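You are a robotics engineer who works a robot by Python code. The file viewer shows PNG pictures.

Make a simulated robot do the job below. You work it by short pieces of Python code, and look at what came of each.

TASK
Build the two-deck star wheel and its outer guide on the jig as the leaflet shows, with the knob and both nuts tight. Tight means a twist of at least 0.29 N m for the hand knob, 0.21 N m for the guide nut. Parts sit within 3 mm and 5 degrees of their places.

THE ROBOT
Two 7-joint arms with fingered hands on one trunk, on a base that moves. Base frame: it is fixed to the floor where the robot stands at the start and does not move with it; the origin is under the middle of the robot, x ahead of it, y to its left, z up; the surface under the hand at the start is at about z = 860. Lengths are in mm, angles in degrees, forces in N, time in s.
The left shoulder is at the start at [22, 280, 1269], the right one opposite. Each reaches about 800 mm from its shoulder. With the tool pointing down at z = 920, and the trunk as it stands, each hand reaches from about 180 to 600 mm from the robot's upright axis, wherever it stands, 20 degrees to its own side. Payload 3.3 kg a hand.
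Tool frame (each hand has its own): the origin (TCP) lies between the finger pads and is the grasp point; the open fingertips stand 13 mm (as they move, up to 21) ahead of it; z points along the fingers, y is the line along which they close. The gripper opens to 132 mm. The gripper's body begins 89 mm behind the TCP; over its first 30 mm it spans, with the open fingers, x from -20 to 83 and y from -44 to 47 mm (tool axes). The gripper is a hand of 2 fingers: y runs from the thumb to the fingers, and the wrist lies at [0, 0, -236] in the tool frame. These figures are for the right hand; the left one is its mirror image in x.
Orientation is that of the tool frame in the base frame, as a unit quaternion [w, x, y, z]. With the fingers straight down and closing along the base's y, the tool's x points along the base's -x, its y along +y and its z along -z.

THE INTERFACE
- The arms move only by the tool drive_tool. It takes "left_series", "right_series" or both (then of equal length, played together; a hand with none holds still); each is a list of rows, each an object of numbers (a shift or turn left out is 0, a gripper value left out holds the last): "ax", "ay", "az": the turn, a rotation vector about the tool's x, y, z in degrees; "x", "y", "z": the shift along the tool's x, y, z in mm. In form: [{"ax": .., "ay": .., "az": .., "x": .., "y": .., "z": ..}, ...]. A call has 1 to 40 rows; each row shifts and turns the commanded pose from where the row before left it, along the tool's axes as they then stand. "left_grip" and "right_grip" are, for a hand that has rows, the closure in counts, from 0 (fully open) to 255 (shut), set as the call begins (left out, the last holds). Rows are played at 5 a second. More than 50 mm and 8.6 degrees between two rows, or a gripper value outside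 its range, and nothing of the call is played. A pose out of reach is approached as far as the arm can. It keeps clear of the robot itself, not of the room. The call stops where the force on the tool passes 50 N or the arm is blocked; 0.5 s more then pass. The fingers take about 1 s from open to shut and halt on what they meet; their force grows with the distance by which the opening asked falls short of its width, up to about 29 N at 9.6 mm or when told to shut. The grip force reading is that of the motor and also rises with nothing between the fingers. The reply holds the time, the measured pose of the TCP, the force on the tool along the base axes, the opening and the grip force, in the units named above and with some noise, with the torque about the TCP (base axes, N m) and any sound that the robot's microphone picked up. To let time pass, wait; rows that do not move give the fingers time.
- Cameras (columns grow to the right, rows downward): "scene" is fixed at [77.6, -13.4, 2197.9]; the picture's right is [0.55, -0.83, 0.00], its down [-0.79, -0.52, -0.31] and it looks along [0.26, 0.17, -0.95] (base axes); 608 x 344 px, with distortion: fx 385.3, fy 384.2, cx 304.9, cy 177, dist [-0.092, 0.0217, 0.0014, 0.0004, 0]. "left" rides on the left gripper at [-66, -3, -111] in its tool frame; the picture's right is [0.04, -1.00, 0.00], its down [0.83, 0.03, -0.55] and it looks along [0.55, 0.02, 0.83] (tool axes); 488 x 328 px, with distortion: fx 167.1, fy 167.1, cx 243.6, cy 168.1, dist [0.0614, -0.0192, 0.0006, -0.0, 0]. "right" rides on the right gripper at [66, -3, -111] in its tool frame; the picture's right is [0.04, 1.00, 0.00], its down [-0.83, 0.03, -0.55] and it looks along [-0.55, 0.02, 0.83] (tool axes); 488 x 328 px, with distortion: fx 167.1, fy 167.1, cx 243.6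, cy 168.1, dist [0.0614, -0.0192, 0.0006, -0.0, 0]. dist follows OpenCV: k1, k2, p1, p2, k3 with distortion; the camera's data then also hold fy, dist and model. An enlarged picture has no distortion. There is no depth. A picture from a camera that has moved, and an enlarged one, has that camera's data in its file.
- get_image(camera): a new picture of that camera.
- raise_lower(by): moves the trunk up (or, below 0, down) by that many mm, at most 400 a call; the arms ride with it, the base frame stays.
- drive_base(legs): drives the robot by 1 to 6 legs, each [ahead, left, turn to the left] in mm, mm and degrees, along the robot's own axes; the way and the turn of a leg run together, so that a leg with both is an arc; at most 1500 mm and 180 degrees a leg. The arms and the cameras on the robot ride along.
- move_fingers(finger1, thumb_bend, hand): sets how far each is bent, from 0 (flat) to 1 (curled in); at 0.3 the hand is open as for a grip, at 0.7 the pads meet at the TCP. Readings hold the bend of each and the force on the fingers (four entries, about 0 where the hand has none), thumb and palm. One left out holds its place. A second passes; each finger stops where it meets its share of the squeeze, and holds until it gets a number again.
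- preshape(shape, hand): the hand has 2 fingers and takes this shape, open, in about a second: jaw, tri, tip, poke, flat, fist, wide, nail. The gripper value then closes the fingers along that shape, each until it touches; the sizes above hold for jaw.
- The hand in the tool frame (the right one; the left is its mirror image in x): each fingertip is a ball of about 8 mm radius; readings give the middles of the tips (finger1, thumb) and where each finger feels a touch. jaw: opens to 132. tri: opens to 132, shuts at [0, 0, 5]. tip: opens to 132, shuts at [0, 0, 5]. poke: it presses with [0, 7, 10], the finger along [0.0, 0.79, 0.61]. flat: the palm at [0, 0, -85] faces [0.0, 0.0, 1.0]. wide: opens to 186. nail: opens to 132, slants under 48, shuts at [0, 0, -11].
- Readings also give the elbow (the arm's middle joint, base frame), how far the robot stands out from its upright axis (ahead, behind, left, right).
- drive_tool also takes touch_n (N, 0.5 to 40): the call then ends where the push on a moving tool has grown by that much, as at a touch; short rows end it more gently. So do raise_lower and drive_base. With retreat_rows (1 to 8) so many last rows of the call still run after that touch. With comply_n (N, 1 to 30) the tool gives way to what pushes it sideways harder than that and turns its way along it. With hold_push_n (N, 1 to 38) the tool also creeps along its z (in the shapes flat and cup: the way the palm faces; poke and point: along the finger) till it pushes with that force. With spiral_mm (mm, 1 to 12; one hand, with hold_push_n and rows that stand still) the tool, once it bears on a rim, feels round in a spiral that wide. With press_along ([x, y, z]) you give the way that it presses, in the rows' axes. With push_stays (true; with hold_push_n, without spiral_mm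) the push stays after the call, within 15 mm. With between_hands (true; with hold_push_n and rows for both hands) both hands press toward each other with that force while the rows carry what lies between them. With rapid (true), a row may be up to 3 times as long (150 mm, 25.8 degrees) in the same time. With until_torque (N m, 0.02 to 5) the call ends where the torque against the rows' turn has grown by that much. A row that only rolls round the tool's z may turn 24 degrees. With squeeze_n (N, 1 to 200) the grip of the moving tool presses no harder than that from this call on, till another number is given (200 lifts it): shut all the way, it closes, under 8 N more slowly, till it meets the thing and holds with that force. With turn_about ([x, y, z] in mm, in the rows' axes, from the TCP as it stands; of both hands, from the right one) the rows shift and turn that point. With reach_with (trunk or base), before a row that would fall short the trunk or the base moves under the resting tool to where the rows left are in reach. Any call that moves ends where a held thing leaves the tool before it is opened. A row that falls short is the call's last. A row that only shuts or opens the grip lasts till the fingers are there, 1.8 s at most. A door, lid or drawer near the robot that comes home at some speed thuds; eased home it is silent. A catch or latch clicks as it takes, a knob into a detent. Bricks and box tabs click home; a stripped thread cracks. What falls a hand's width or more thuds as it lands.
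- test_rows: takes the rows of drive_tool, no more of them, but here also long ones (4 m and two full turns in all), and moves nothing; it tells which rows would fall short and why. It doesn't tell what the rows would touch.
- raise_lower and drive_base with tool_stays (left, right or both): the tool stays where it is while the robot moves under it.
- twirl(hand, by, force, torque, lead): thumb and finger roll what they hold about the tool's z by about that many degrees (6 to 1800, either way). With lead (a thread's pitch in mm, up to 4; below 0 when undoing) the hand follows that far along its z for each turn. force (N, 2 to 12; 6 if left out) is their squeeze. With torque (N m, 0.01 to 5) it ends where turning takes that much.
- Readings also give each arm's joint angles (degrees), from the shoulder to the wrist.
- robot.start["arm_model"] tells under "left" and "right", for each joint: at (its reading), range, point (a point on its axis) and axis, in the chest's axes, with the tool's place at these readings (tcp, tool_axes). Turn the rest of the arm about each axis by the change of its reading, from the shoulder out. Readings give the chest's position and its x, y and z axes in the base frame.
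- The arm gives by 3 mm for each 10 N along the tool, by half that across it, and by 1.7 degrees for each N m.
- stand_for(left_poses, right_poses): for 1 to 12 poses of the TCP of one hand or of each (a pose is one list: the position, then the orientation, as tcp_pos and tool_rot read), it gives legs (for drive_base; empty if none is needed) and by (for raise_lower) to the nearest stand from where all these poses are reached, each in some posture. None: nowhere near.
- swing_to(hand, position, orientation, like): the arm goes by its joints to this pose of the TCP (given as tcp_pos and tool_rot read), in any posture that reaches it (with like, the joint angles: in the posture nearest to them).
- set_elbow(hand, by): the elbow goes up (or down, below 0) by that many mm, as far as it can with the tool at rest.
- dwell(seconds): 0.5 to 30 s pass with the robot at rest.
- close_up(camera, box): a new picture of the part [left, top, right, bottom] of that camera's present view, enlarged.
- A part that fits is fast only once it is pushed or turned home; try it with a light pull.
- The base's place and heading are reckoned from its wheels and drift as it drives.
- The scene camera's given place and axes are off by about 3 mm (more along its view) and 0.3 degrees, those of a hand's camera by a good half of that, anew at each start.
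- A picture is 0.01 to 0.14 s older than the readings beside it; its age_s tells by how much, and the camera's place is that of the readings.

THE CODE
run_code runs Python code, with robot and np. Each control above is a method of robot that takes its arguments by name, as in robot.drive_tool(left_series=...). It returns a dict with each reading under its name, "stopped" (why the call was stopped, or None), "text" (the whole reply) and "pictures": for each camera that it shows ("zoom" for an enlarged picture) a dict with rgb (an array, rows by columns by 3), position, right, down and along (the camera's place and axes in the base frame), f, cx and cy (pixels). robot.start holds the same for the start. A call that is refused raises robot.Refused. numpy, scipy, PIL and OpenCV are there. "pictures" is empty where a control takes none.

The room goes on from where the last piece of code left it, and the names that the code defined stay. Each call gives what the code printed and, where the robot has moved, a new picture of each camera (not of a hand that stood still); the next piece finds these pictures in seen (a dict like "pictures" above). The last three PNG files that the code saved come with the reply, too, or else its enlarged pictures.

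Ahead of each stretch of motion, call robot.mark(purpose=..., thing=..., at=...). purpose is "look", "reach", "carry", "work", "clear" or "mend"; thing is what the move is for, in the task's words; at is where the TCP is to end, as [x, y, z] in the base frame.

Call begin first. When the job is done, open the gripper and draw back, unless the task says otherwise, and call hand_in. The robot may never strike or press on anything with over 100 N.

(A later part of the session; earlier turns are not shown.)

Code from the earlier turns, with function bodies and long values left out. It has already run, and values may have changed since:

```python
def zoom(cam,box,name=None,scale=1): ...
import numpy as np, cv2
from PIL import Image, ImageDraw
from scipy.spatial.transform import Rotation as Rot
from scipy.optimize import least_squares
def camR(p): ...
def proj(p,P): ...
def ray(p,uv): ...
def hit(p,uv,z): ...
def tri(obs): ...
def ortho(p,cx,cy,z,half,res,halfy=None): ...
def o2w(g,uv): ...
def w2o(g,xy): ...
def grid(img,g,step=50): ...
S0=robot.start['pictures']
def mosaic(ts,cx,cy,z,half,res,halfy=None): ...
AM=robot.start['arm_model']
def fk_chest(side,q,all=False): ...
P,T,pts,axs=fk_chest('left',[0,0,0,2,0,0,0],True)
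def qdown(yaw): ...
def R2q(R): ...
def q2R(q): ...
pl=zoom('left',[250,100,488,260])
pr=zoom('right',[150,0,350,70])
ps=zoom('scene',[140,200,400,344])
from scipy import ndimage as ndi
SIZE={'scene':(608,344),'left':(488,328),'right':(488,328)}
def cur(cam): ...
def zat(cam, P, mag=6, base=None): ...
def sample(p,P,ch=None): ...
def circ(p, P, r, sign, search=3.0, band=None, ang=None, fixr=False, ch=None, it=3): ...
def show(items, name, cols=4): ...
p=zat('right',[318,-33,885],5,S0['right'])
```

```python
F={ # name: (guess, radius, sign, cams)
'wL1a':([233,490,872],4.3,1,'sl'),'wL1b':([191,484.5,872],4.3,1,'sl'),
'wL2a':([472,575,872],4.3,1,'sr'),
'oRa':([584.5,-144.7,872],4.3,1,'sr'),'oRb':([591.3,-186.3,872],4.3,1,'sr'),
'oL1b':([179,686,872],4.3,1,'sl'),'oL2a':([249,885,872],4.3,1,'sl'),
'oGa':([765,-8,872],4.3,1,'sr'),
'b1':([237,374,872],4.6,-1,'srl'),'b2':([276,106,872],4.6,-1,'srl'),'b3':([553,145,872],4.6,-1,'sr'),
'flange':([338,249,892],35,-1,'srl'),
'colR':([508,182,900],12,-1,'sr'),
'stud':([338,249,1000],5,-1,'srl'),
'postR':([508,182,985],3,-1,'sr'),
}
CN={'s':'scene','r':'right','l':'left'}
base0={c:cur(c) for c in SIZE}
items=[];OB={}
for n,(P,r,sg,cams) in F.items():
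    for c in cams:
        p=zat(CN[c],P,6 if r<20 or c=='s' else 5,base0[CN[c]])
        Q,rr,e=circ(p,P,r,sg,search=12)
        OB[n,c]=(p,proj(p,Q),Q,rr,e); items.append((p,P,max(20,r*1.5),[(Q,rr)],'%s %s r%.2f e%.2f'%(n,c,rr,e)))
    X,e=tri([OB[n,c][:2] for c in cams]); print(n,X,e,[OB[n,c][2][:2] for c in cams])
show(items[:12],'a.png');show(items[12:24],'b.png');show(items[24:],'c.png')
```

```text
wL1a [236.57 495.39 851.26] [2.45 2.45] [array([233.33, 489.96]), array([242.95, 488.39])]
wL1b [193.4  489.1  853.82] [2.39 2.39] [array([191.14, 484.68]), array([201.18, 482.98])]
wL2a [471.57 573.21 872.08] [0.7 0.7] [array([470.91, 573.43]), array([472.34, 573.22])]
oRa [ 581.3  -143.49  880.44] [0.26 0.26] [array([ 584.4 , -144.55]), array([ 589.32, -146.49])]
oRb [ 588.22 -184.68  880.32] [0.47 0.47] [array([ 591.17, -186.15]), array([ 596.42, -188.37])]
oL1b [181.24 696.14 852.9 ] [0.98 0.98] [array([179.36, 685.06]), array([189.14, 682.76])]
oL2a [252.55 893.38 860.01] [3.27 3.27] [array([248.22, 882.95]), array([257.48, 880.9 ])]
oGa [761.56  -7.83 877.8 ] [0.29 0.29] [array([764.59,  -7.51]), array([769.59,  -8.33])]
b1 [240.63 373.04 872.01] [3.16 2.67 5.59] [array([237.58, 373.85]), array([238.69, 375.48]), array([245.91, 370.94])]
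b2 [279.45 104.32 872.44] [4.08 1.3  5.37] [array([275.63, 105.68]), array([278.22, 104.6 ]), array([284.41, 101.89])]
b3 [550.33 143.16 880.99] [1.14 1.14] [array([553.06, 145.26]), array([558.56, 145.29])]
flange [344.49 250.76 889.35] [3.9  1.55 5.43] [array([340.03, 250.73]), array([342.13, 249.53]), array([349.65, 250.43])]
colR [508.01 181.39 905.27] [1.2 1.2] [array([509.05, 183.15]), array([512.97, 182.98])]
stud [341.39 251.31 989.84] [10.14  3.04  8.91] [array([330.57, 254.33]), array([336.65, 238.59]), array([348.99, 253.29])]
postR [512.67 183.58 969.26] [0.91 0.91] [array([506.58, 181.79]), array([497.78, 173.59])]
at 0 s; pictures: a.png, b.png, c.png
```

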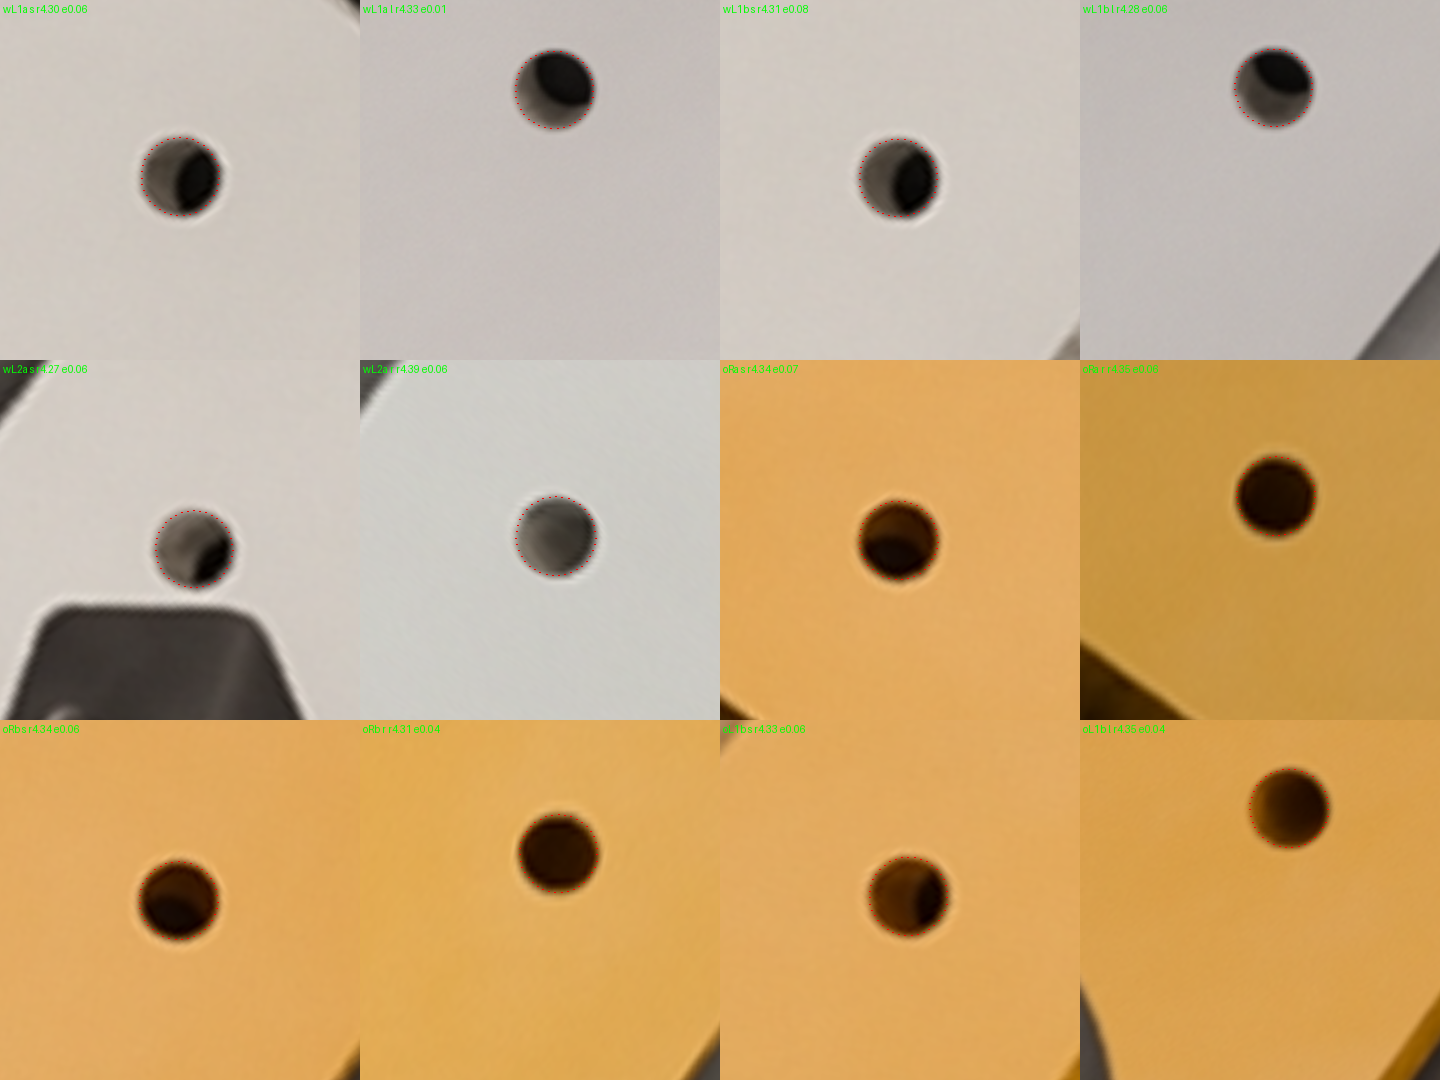

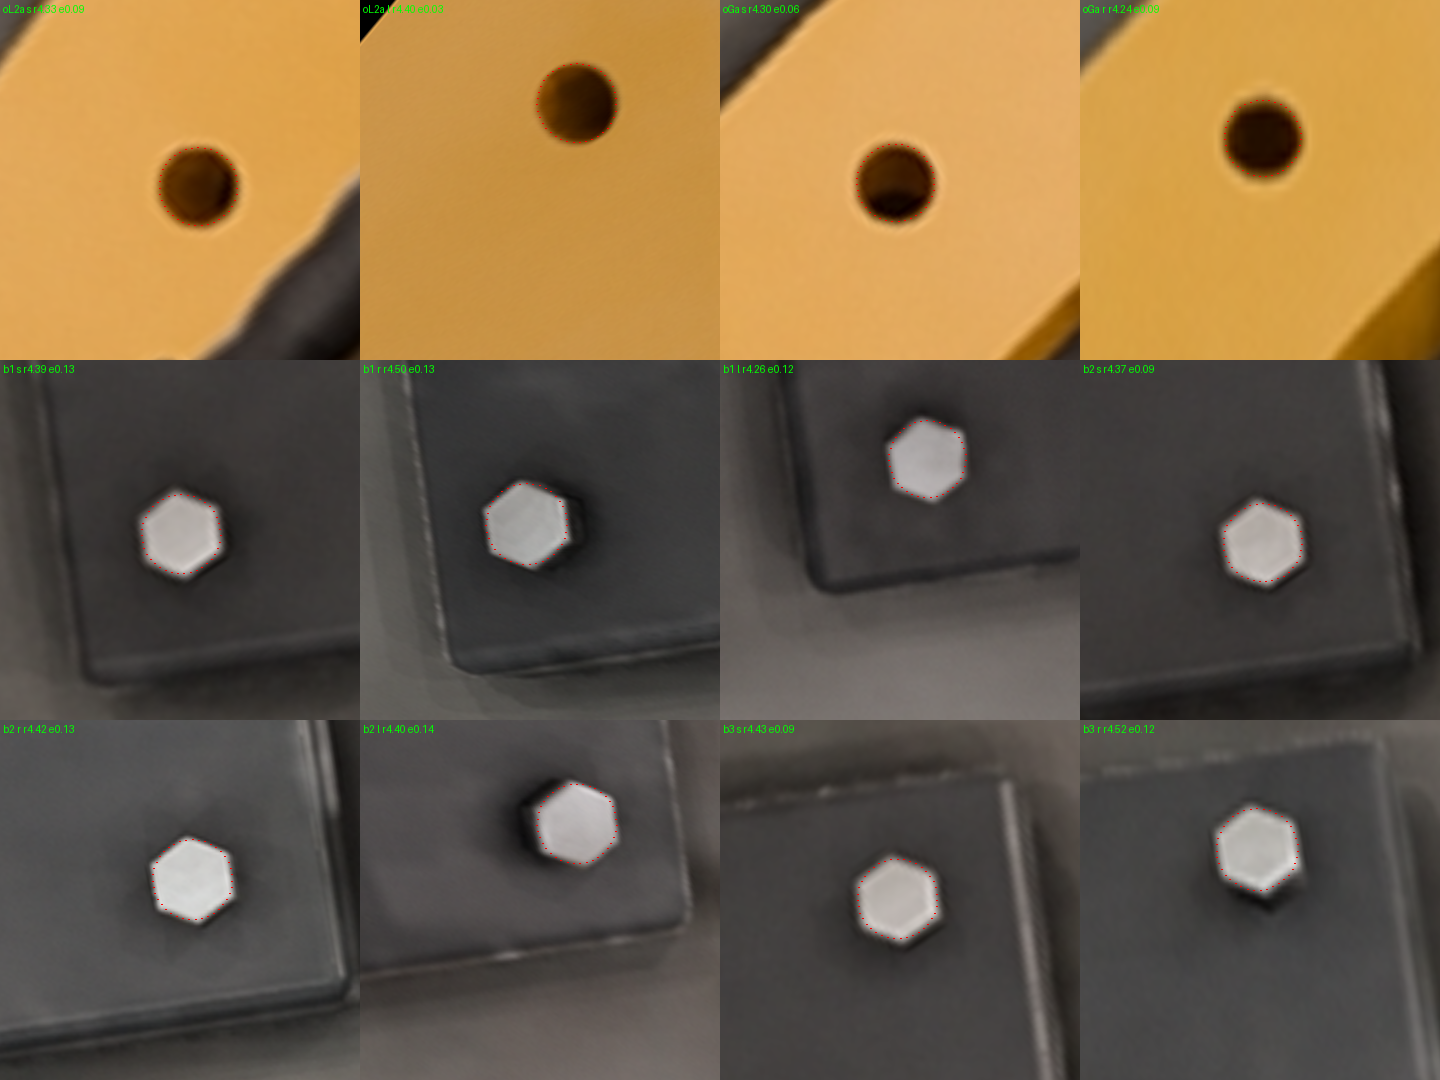

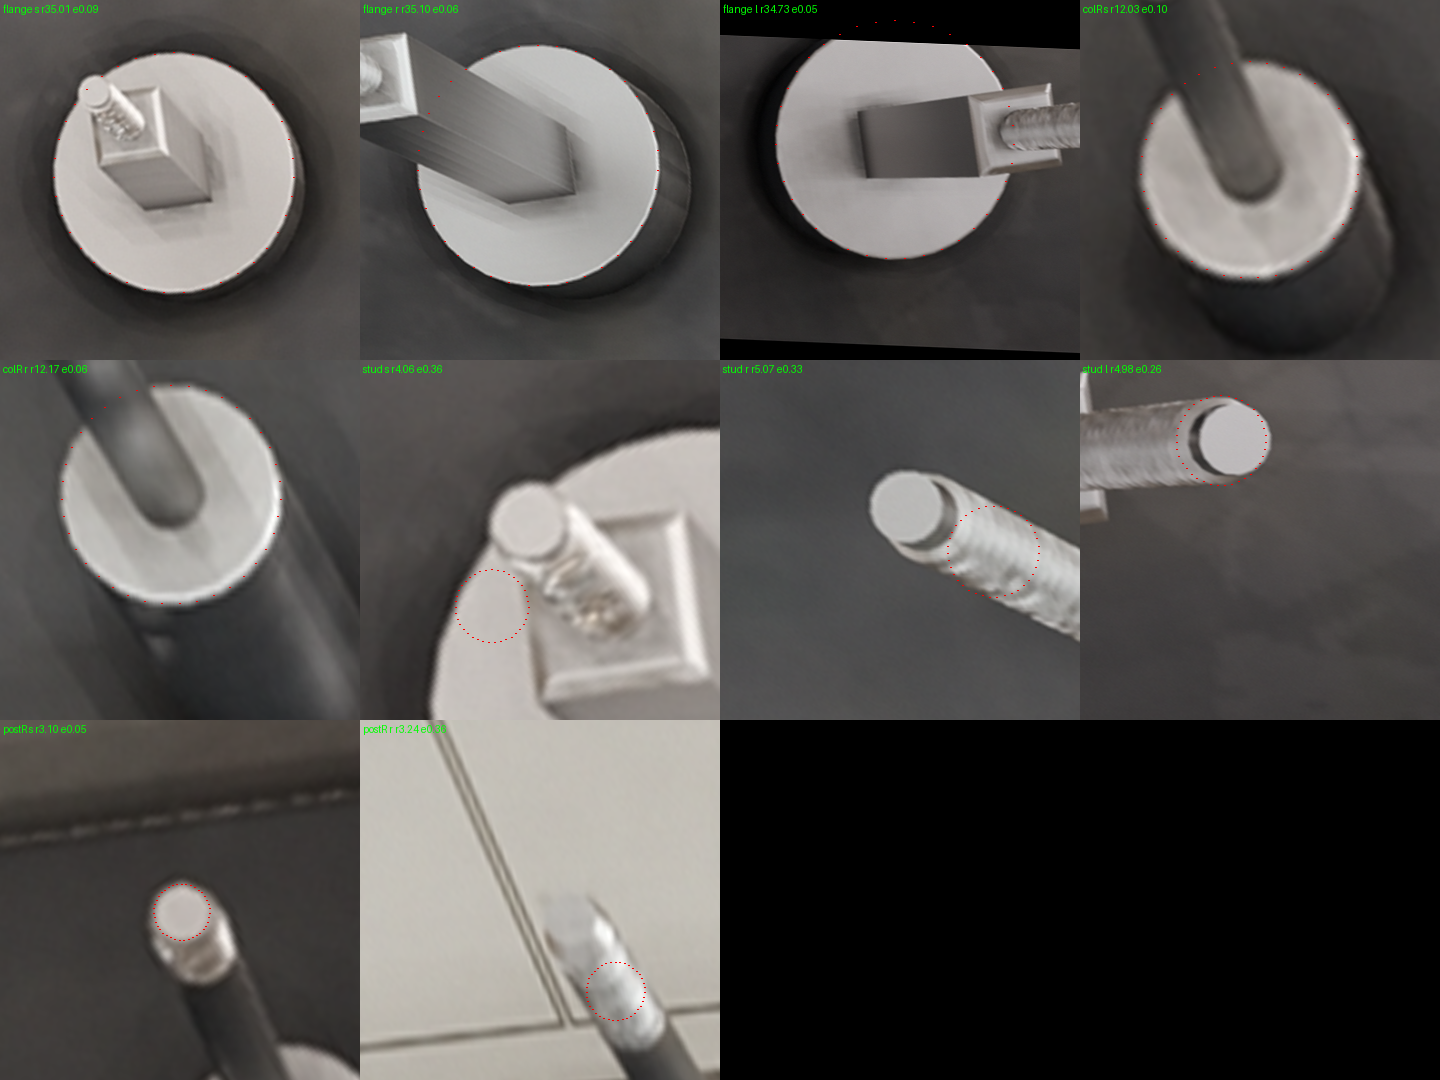

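```python
def px2w(C,half,uv):  # pixel in a 360 px panel -> world
    res=2*half/360; return np.array([C[0]+half-uv[1]*res,C[1]+half-uv[0]*res,C[2]])
for c,uv in [('s',(170,162)),('r',(188,146)),('l',(155,80))]:
    p=OB['stud',c][0]; Q,rr,e=circ(p,px2w([338,249,1000],20,uv),4,-1,search=0.5); OB['stud',c]=(p,proj(p,Q),Q,rr,e); print(Q,rr,e)
p=OB['postR','r'][0]; Q=px2w([508,182,985],20,(207,197)); OB['postR','r']=(p,proj(p,Q),Q,3,1)
def adj(p,d):
    q=dict(p); Rd=Rot.from_rotvec(np.radians(d[3:6])).as_matrix()
    q['position']=p['position']+d[:3]
    for k in ['right','down','along']: q[k]=Rd@p[k]
    return q
names=list(F); cams='srl'
flat=[n for n in names if n[0] in 'wo']
def res(x):
    D={c:x[6*i:6*i+6] for i,c in enumerate(cams)}; X=x[18:].reshape(-1,3); r=[]
    r+=list(D['s']/[3,3,6,.3,.3,.3])+list(D['r']/[2,2,2,.2,.2,.2])+list(D['l']/[2,2,2,.2,.2,.2])
    for (n,c),o in OB.items():
        r+=list((proj(adj(o[0],D[c]),X[names.index(n)])-o[1])/(0.5 if n not in('postR',) else 2))
    zf=np.array([X[names.index(n)][2] for n in flat]); r+=list((zf-zf.mean())/0.1)
    zb=np.array([X[names.index(n)][2] for n in ['b1','b2','b3']]); r+=list((zb-zb.mean())/0.1)
    r+=list((X[names.index('stud')]-X[names.index('flange')])[:2]/0.1)+list((X[names.index('postR')]-X[names.index('colR')])[:2]/0.1)
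    return np.array(r)
x0=np.r_[np.zeros(18),np.array([F[n][0] for n in names],float).ravel()]
s=least_squares(res,x0); print(s.cost, s.x[:18].reshape(3,6))
for n,X in zip(names,s.x[18:].reshape(-1,3)): print(n,X)
print(s.fun[18:].round(1))
DS=s.x[:6].copy(); DR0=s.x[6:12].copy(); DL0=s.x[12:18].copy()
```

```text
[ 340.22  250.28 1000.  ] 3.970556490337031 0.15618793792079266
[ 341.68  248.27 1000.  ] 3.9972183453610337 0.048029194295758915
[ 349.18  251.77 1000.  ] 3.942524586642097 0.002443877627015034
4.197710784800438 [[-0.1  -0.55  1.54 -0.07 -0.24  0.01]
 [ 2.49 -0.12 -1.42  0.06 -0.12 -0.17]
 [-2.45  0.37  1.25 -0.1   0.19 -0.02]]
wL1a [238.94 488.48 871.92]
wL1b [196.86 483.1  871.91]
wL2a [477.18 572.42 871.92]
oRa [ 591.47 -147.05  871.92]
oRb [ 598.34 -188.81  871.92]
oL1b [184.98 683.56 871.92]
oL2a [253.78 881.65 871.92]
oGa [772.5   -9.64 871.92]
b1 [242.81 370.99 876.06]
b2 [280.96 103.4  876.05]
b3 [558.31 142.99 876.05]
flange [346.08 249.26 891.36]
colR [514.95 181.29 901.59]
stud [346.09 249.27 997.74]
postR [514.95 181.29 979.23]
[-0.3  0.1  0.1 -0.2  0.2 -0.3  0.   0.2  0.1  0.   0.  -0.  -0.1 -0.  -0.1  0.   0.1 -0.1  0.  -0.2  0.  -0.2  0.   0.1 -0.1  0.1  0.  -0.1  0.1
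  0.1  0.1 -0.   0.2  0.  -0.1  0.  -0.2  0.2  0.1 -0.3  0.  -0.2  0.1 -0.   0.2  0.2  0.2  0.1 -0.1 -0.1 -0.   0.2 -0.1  0.  -0.   0.   0.   0.
 -0.2  0.4 -0.   0.1  0.1  0.   0.  -0.1 -0.2  0.   0.  -0.1 -0.  -0.   0.  -0.   0.   0.   0.1 -0.  -0.   0.1  0.1 -0.   0. ]
at 0 s; pictures: none, as the robot has not moved
```

```python
def zc(cam,P,mag=6):
    return adj(zat(cam,P,mag,adj(base0[cam],DD[cam])),DD[cam])
DD={'scene':DS,'right':DR0,'left':DL0}
items=[]
def meas(n,P,r,sg,cams,search=8,mag=6,half=None,**k):
    ob=[]
    for c in cams:
        p=zc(CN[c],P,mag); Q,rr,e=circ(p,P,r,sg,search=search,**k); ob.append((p,proj(p,Q)))
        items.append((p,P,half or max(25,r*1.4),[(Q,rr)],'%s %s r%.2f e%.2f'%(n,c,rr,e))); print('  ',n,c,Q,round(rr,2),round(e,2))
    if len(ob)>1: print(n,*tri(ob))
meas('blkA1',[602,-18,905],4.3,1,'sr')
meas('blkB1',[488,-12,905],4.3,1,'sr')
meas('blkC1',[512,-121,905],4.3,1,'sr')
meas('slvR',[477,-331,905],11,-1,'sr',ch=[.33,.33,.33])
meas('knob',[440,-198,885],4.5,1,'sr',ch=[1,0,0])
meas('disc',[311,-238,880],5.2,1,'sr')
show(items,'a.png'); items=[]
meas('hubdisc',[317,-31,870],78,-1,'r',mag=3)
meas('hubboss',[317,-31,925],23,-1,'r',mag=5)
meas('discrim',[311,-238,866],75,-1,'r',mag=3)
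meas('discboss',[311,-238,880],16,-1,'r',mag=5)
meas('nut1',[425,-395,874],15,-1,'r',mag=6)
meas('nut2',[880,-340,874],15,-1,'s',mag=6)
meas('nut1h',[425,-395,874],4,1,'r',mag=6)
meas('nut2h',[880,-340,874],4,1,'s',mag=6)
meas('slvL',[283,621,905],11,-1,'l',mag=6)
meas('blkL',[352,657,905],4.3,1,'l',mag=6,half=50)
meas('colL',[488,365,902],12,-1,'s',mag=6)
meas('postL',[488,365,980],3,-1,'s',mag=6)
show(items,'b.png'); items=[]
```

```text
blkA1 s [602.17 -21.43 905.  ] 4.76 0.06
   blkA1 r [607.29 -21.88 905.  ] 4.4 0.11
blkA1 [599.03 -21.34 912.75] [0.04 0.04]
   blkB1 s [489.68 -13.51 905.  ] 4.78 0.06
   blkB1 r [492.9 -13.9 905. ] 4.59 0.09
blkB1 [487.3  -13.51 912.45] [0. 0.]
   blkC1 s [ 512.28 -123.66  905.  ] 4.78 0.09
   blkC1 r [ 516.06 -125.5   905.  ] 4.6 0.09
blkC1 [ 509.81 -122.89  912.57] [0.15 0.15]
   slvR s [ 486.54 -320.53  905.  ] 11.53 0.65
   slvR r [ 472.84 -324.36  905.  ] 10.03 0.78
slvR [ 481.08 -324.15  902.65] [6.82 6.82]
   knob s [ 440.42 -200.52  885.  ] 5.21 0.06
   knob r [ 440.33 -200.35  885.  ] 5.18 0.05
knob [ 440.54 -200.57  884.62] [0.01 0.01]
   disc s [ 311.28 -240.17  880.  ] 5.54 0.08
   disc r [ 311.66 -239.81  880.  ] 5.98 0.06
disc [ 311.62 -240.27  879.27] [0.21 0.21]
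   hubdisc r [318.83 -30.65 870.  ] 78.28 0.1
   hubboss r [323.62 -32.43 925.  ] 23.01 0.11
   discrim r [ 311.82 -240.86  866.  ] 75.65 0.11
   discboss r [ 311.42 -239.56  880.  ] 15.27 0.05
   nut1 r [ 430.05 -399.18  874.  ] 14.64 0.22
   nut2 s [ 887.67 -342.68  874.  ] 14.77 0.14
   nut1h r [ 430.21 -399.29  874.  ] 4.81 0.09
   nut2h s [ 887.61 -342.67  874.  ] 4.5 0.09
   slvL l [273.61 619.07 905.  ] 11.4 0.68
   blkL l [356.74 662.94 905.  ] 4.72 0.09
   colL s [489.12 361.4  902.  ] 12.07 0.05
   postL s [488.02 360.33 980.  ] 4.02 0.11
at 0 s; pictures: a.png, b.png
```

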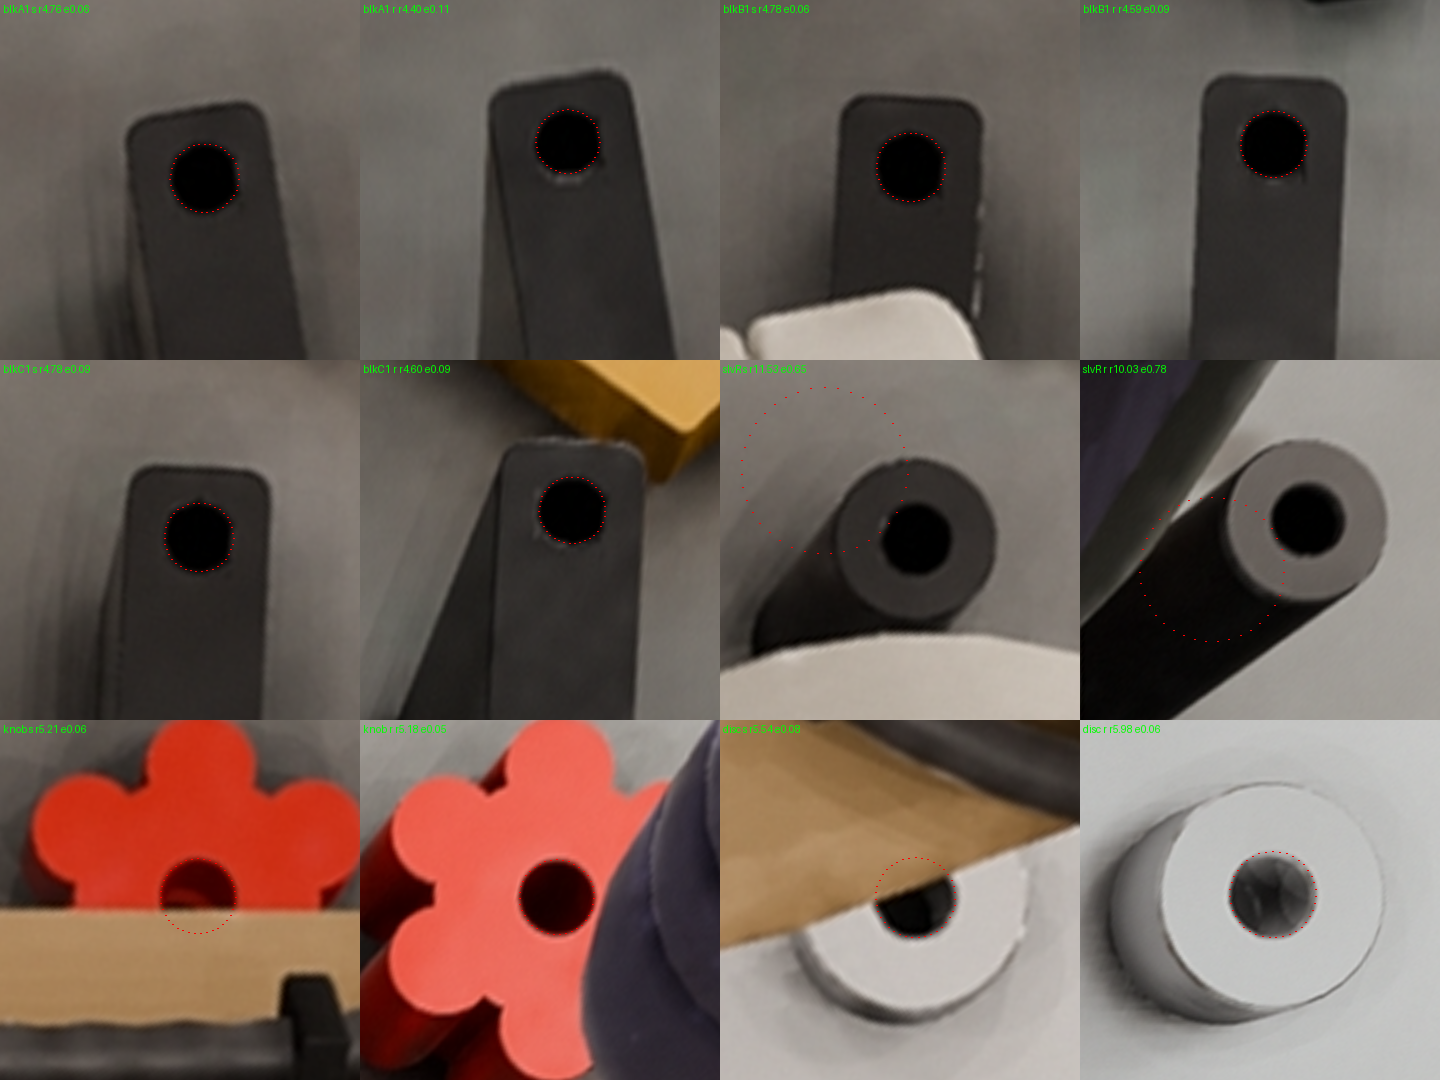

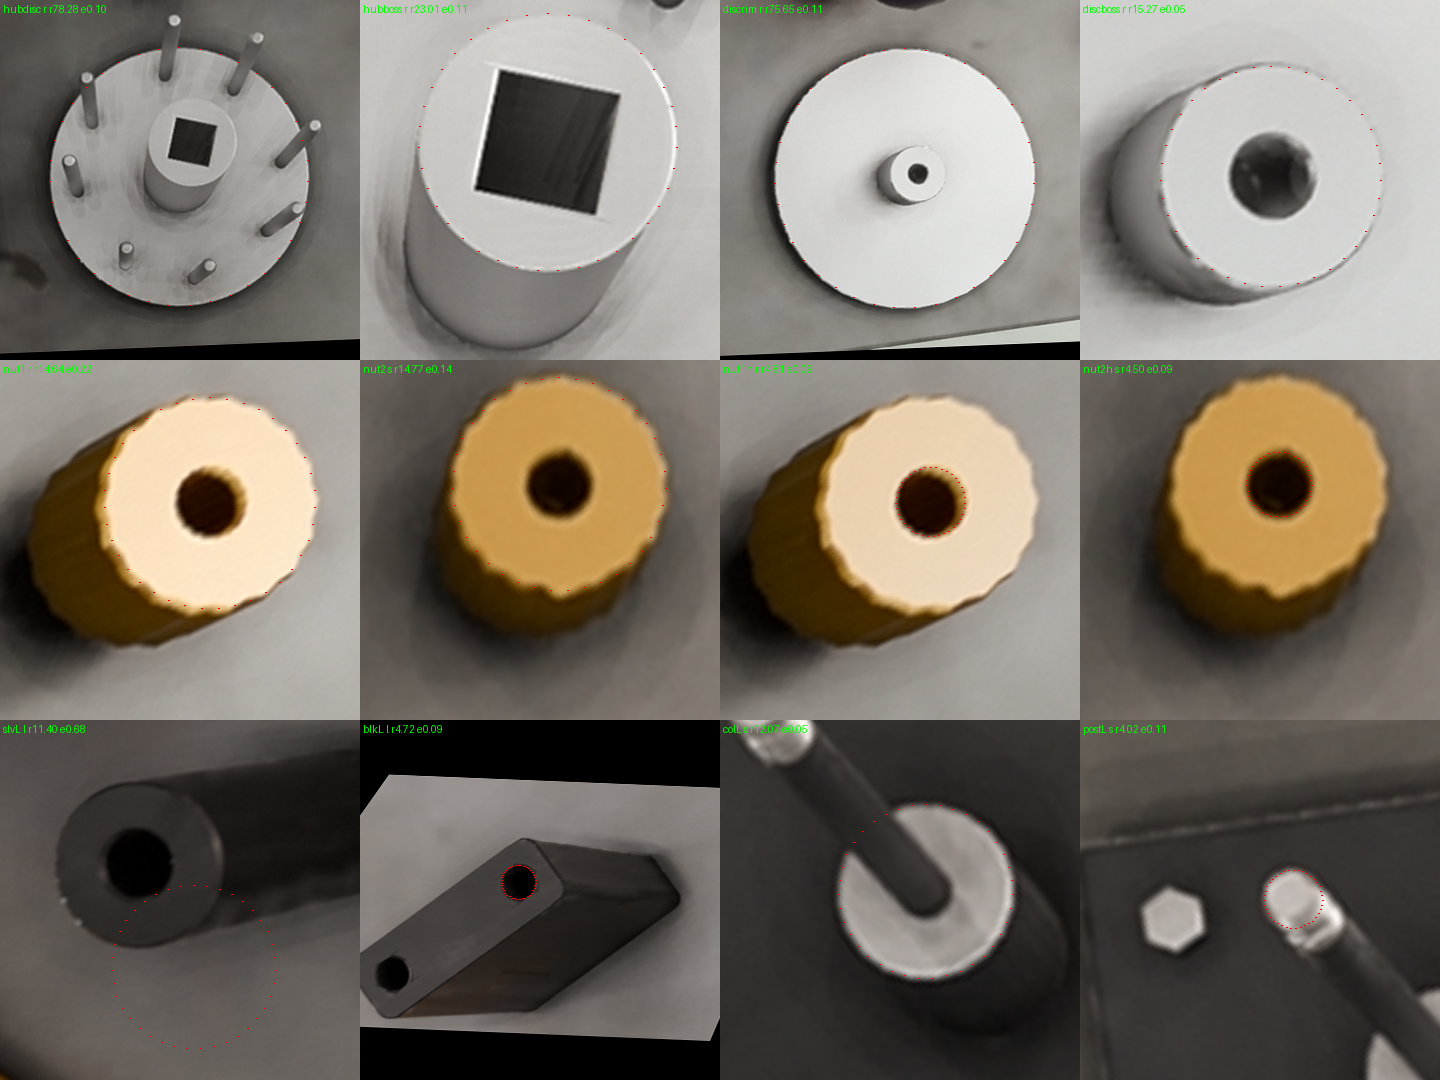

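```python
meas('stain1',[768,-97,861],5,1,'sr',search=8)
meas('slvR',[477,-334,912.5],4.7,1,'sr')
meas('slvL',[285,626,912.5],4.7,1,'l')
meas('blkL',[356,657,912.5],4.7,1,'l')
meas('blkL2',[329,692,912.5],4.7,1,'l')
meas('blkA2',[557,-28,912.5],4.7,1,'sr')
meas('blkB2',[445,-12,912.5],4.7,1,'r')
meas('blkC2',[467,-121,912.5],4.7,1,'sr')
show(items,'c.png'); items=[]
ph=zc('right',[318.8,-30.6,905],3.2)
img,ok,g=ortho(ph,318.8,-30.6,941,90,0.18); grid(img,g,20).save('a.png')
pl=zc('left',[346,249,940],4); ps=zc('scene',[346,249,940],6); pr=zc('right',[346,249,940],4)
ims=[grid(*(lambda t:(t[0],t[2]))(ortho(p,346.1,249.3,z,24,0.1)),10) for z in [891.4,962] for p in (ps,pr,pl)]
o=Image.new('RGB',(1440,960))
for i,im in enumerate(ims): o.paste(im,(480*(i%3),480*(i//3)))
o.save('b.png')
```

```text
stain1 s [758.53 -97.62 861.  ] 5.13 0.59
   stain1 r [758.68 -98.96 861.  ] 5.91 0.9
stain1 [758.05 -98.19 861.62] [0.63 0.63]
   slvR s [ 474.51 -331.33  912.5 ] 4.78 0.12
   slvR r [ 474.51 -330.6   912.5 ] 4.97 0.04
slvR [ 474.93 -331.45  911.67] [0.18 0.18]
   slvL l [288.98 621.57 912.5 ] 4.53 0.06
   blkL l [356.22 657.18 912.5 ] 4.6 0.09
   blkL2 l [331.39 691.4  912.5 ] 4.55 0.1
   blkA2 s [557.48 -28.2  912.5 ] 4.69 0.06
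   blkA2 r [557.35 -28.35 912.5 ] 4.4 0.09
blkA2 [557.53 -28.28 912.33] [0.08 0.08]
   blkB2 r [444.96 -11.42 912.5 ] 4.55 0.06
   blkC2 s [ 467.61 -121.08  912.5 ] 4.71 0.1
   blkC2 r [ 467.72 -120.83  912.5 ] 4.51 0.06
blkC2 [ 467.73 -120.98  912.37] [0.13 0.13]
at 0 s; pictures: c.png, a.png, b.png
```

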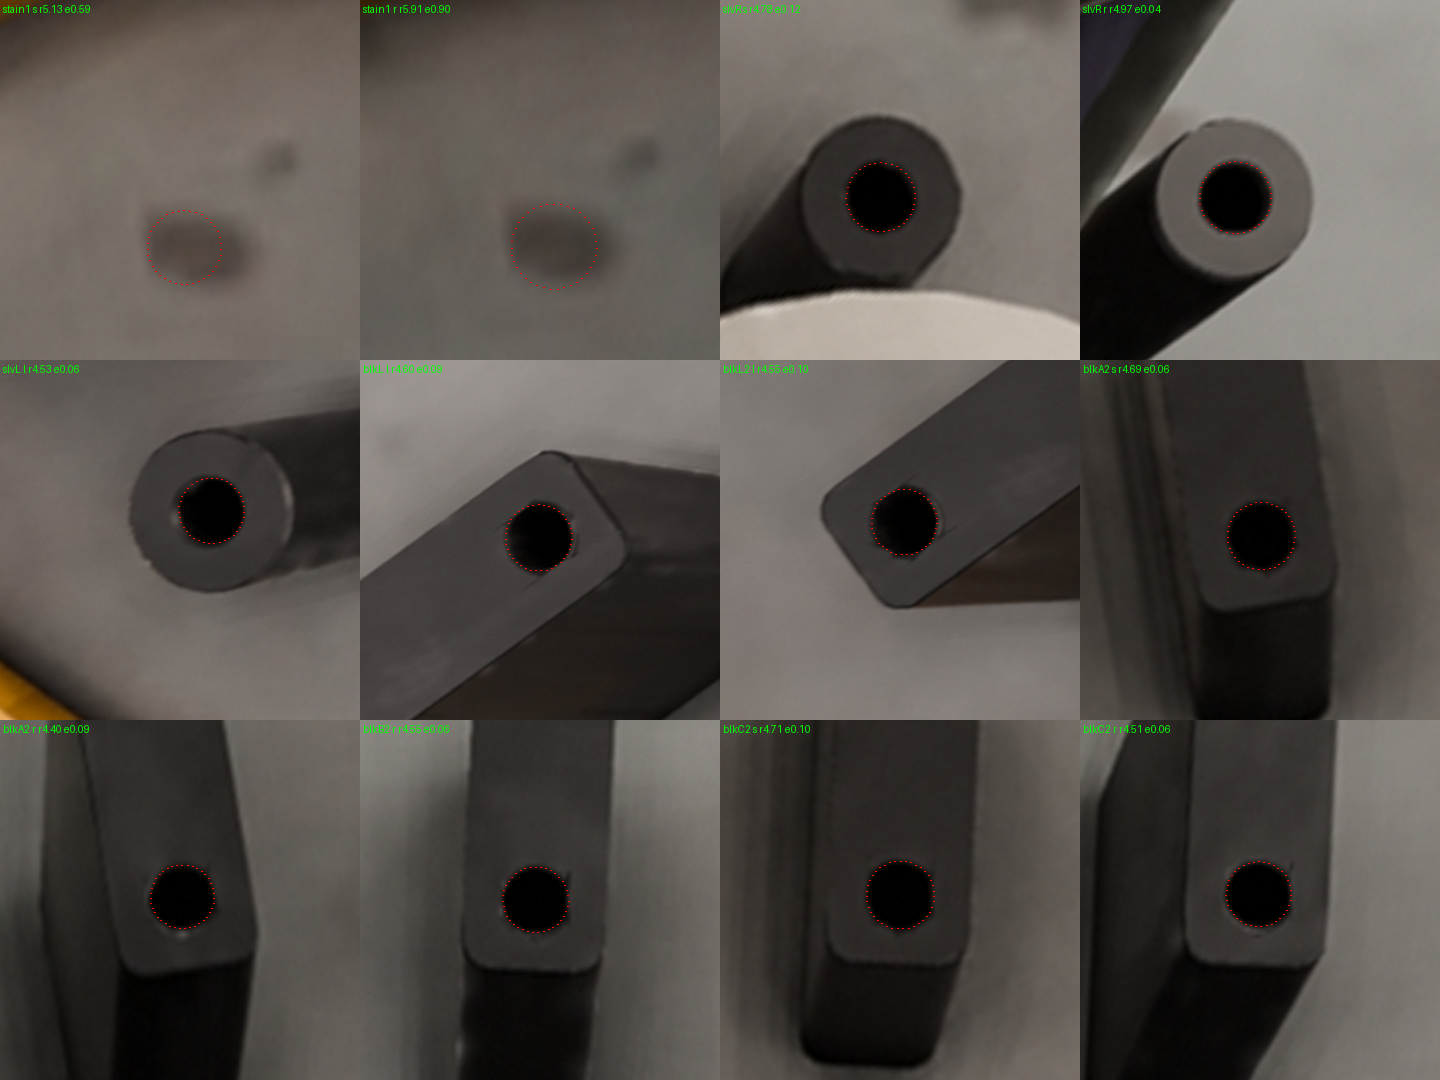

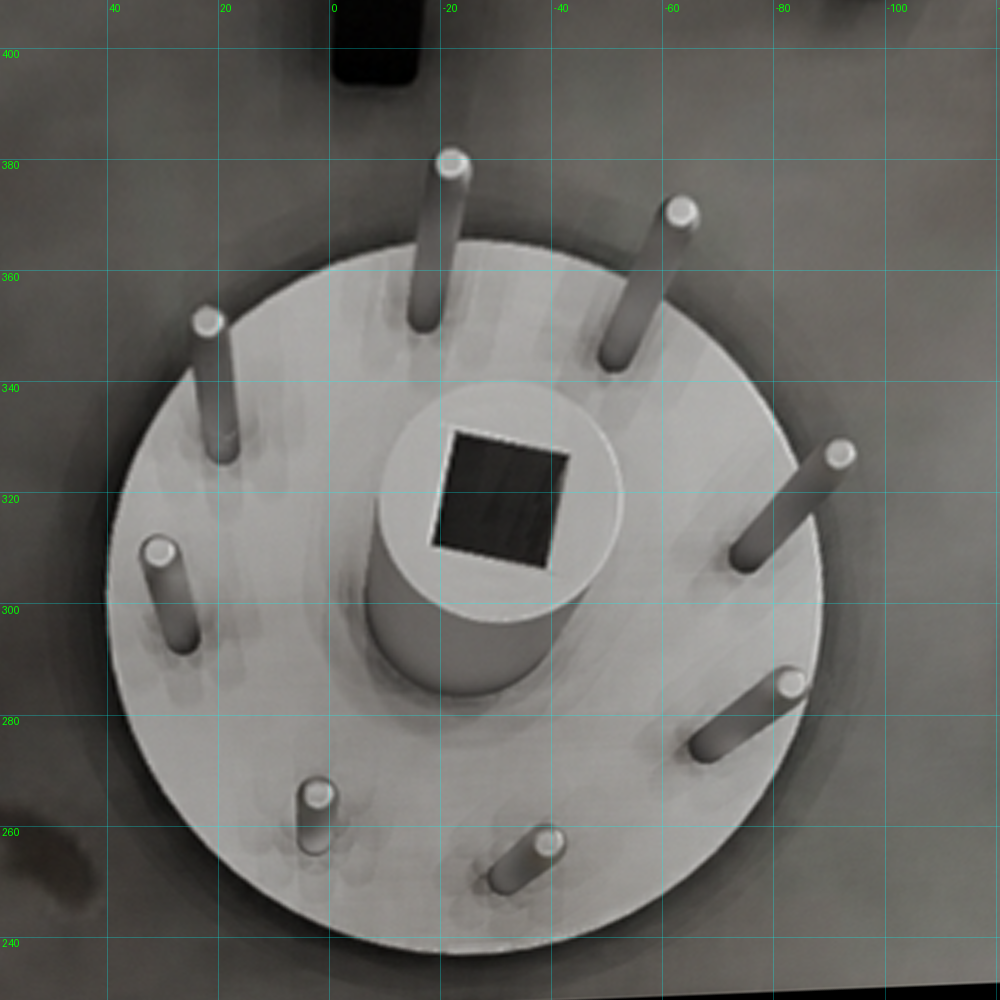

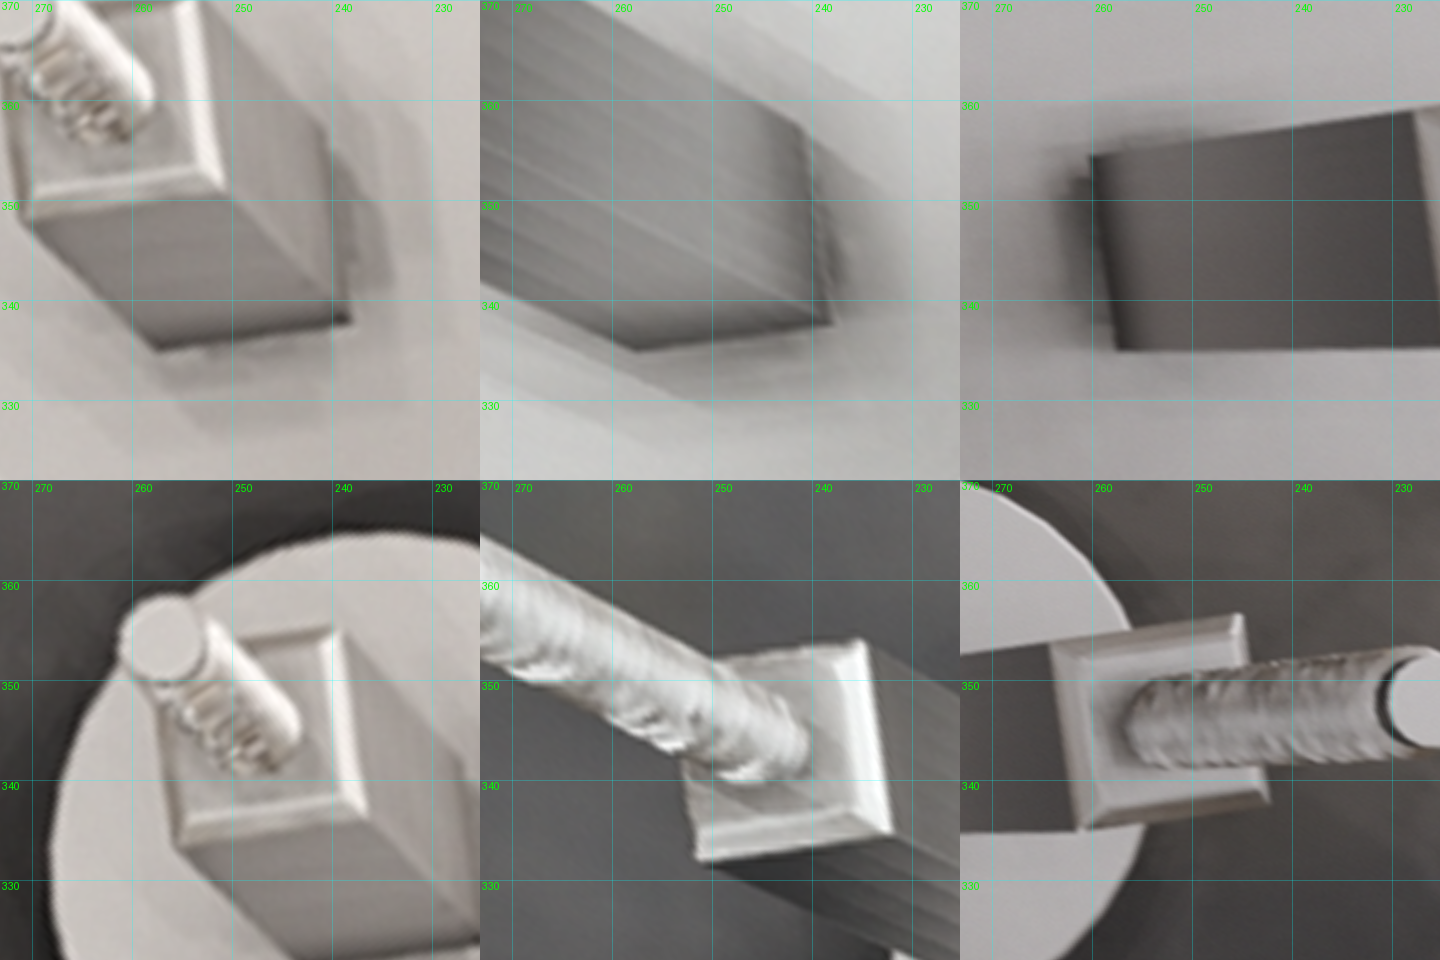

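```python
ZT=861.6
def holes2(cam,guess,z=871.7,r=4.3,search=8):
    out=[]
    for c,gq in zip(cam,guess):
        P=[gq[0],gq[1],z]; p=zc(CN[c],P,6); Q,rr,e=circ(p,P,r,1,search=search); out.append(Q); items.append((p,P,20,[(Q,rr)],'r%.2f e%.2f'%(rr,e)))
    return np.array(out)
items=[]
HG={'oR':('ss',[(591,-147),(598,-189)],(650,-157)),'wR':('ss',[(702,-347),(661,-354)],(690,-290)),
'oL1':('ll',[(227,688),(185,683)],(200,740)),'oL2':('ll',[(254,882),(212,874)],(245,815)),'oL3':('ss',[(468,840),(426,835)],(455,775)),
'wL1':('ss',[(239,488),(197,483)],(210,550)),'wL2':('sr',[(477,572),(435,566)],(460,510)),'wL3':('ss',[(672,902),(677,860)],(610,873)),
'oG':('ss',[(772,-10),(821,-185)],(845,-85)),'wG':('ss',[(652,718),(472,692)],(565,750))}
PART={}
for n,(c,gs,outp) in HG.items():
    H=holes2(c,gs); m=H.mean(0); d=H[1]-H[0]; nrm=np.array([-d[1],d[0]])/np.linalg.norm(d[:2])
    if nrm@(np.array(outp)-m[:2])<0: nrm=-nrm
    PART[n]=dict(m=m[:2],a=np.degrees(np.arctan2(nrm[1],nrm[0])),H=H); print(n,m,round(np.linalg.norm(d),2),round(PART[n]['a'],1))
show(items,'a.png',5)
def U(a): return np.array([np.cos(np.radians(a)),np.sin(np.radians(a))])
def L2W(m,a,xy): xy=np.asarray(xy,float); return m+xy[...,:1]*U(a)+xy[...,1:2]*U(a+90)
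def W2L(m,a,xy): d=np.asarray(xy,float)[...,:2]-m; return np.stack([d@U(a),d@U(a+90)],-1)
for n,pr_,pc in [('oR',33,125),('wL1',25,120),('wR',25,120),('oL3',33,125)]:
    q=PART[n]; C=q['m']-58.26*U(q['a']); p=zc('scene',[*(q['m']+20*U(q['a'])),871.7],4.3); sg=1
    for s_ in (1,-1):
        P=np.r_[C+pc*U(q['a']+s_*22.5),871.7]
        Q,rr,e=circ(p,P,pr_,1,search=4,ang=q['a']+s_*22.5+180+np.linspace(-75,75,50),ch=[1,0,0]); print(n,'pocket',W2L(C,q['a'],Q),np.linalg.norm(Q[:2]-C).round(1),round(rr,2),round(e,2))
    for R_,sg,an in [(130,-1,np.linspace(-5,5,20)),(28,1,np.linspace(-35,35,20))]:
        rr=np.arange(R_-4,R_+4,.05); D=np.array([np.r_[U(q['a']+t),0] for t in an]); I=sample(p,np.r_[C,871.7]+D[:,None]*rr[None,:,None],[1,0,0]); print('  R',np.median(rr[(sg*ndi.gaussian_filter1d(I,3,axis=1,order=1)).argmax(1)]).round(2))
for n in ['oG','wG']:
    q=PART[n]; C=q['m']-157.6*U(q['a']); p=zc('scene',[*(q['m']+10*U(q['a'])),871.7],3.5)
    for R_,sg in [(206,-1),(158,1)]:
        rr=np.arange(R_-12,R_+12,.05); D=np.array([np.r_[U(q['a']+t),0] for t in np.linspace(-25,25,6)]); I=sample(p,np.r_[C,871.7]+D[:,None]*rr[None,:,None],[1,0,0]); print(n,'  R',rr[(sg*ndi.gaussian_filter1d(I,3,axis=1,order=1)).argmax(1)])
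    th=np.linspace(-55,55,1101); I=sample(p,np.array([np.r_[C+170*U(q['a']+t),871.7] for t in th]),[1,0,0]); G=ndi.gaussian_filter1d(I,2,order=1); print('ends',th[G[:200].argmax()],th[900+G[900:].argmin()])
```

```text
oR [ 595.17 -167.89  871.7 ] 42.58 9.6
wR [ 683.31 -350.13  871.7 ] 42.39 99.3
oL1 [205.84 687.09 871.7 ] 42.42 99.1
oL2 [232.74 878.57 871.7 ] 42.52 -80.9
oL3 [447.45 838.17 871.7 ] 42.41 -83.1
wL1 [217.85 485.75 871.7 ] 42.49 97.4
wL2 [456.36 569.54 871.7 ] 42.62 -82.3
wL3 [675.24 881.76 871.7 ] 42.43 -173.0
oG [796.99 -97.46 871.7 ] 182.14 15.4
wG [562.47 705.06 871.7 ] 182.29 98.2
oR pocket [115.6   47.75] 125.1 32.66 0.05
oR pocket [115.28 -47.97] 124.9 32.82 0.09
  R 130.0
  R 27.48
wL1 pocket [115.52  47.92] 125.1 25.58 0.07
wL1 pocket [115.72 -48.04] 125.3 25.81 0.05
  R 130.3
  R 24.5
wR pocket [115.51  47.61] 124.9 25.53 0.1
wR pocket [115.67 -48.08] 125.3 25.79 0.09
  R 130.35
  R 27.85
oL3 pocket [115.81  47.67] 125.2 32.88 0.11
oL3 pocket [114.95 -48.15] 124.6 32.64 0.1
  R 130.07
  R 27.6
oG   R [202.35 202.1  202.2  202.1  201.55 201.75]
oG   R [159.8  159.6  159.7  159.55 159.2  159.8 ]
ends -46.3 46.2
wG   R [202.75 202.9  202.8  202.7  202.25 202.65]
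wG   R [146.5  147.15 147.9  148.75 149.45 150.7 ]
ends -46.1 50.30000000000001
at 0 s; pictures: a.png
```

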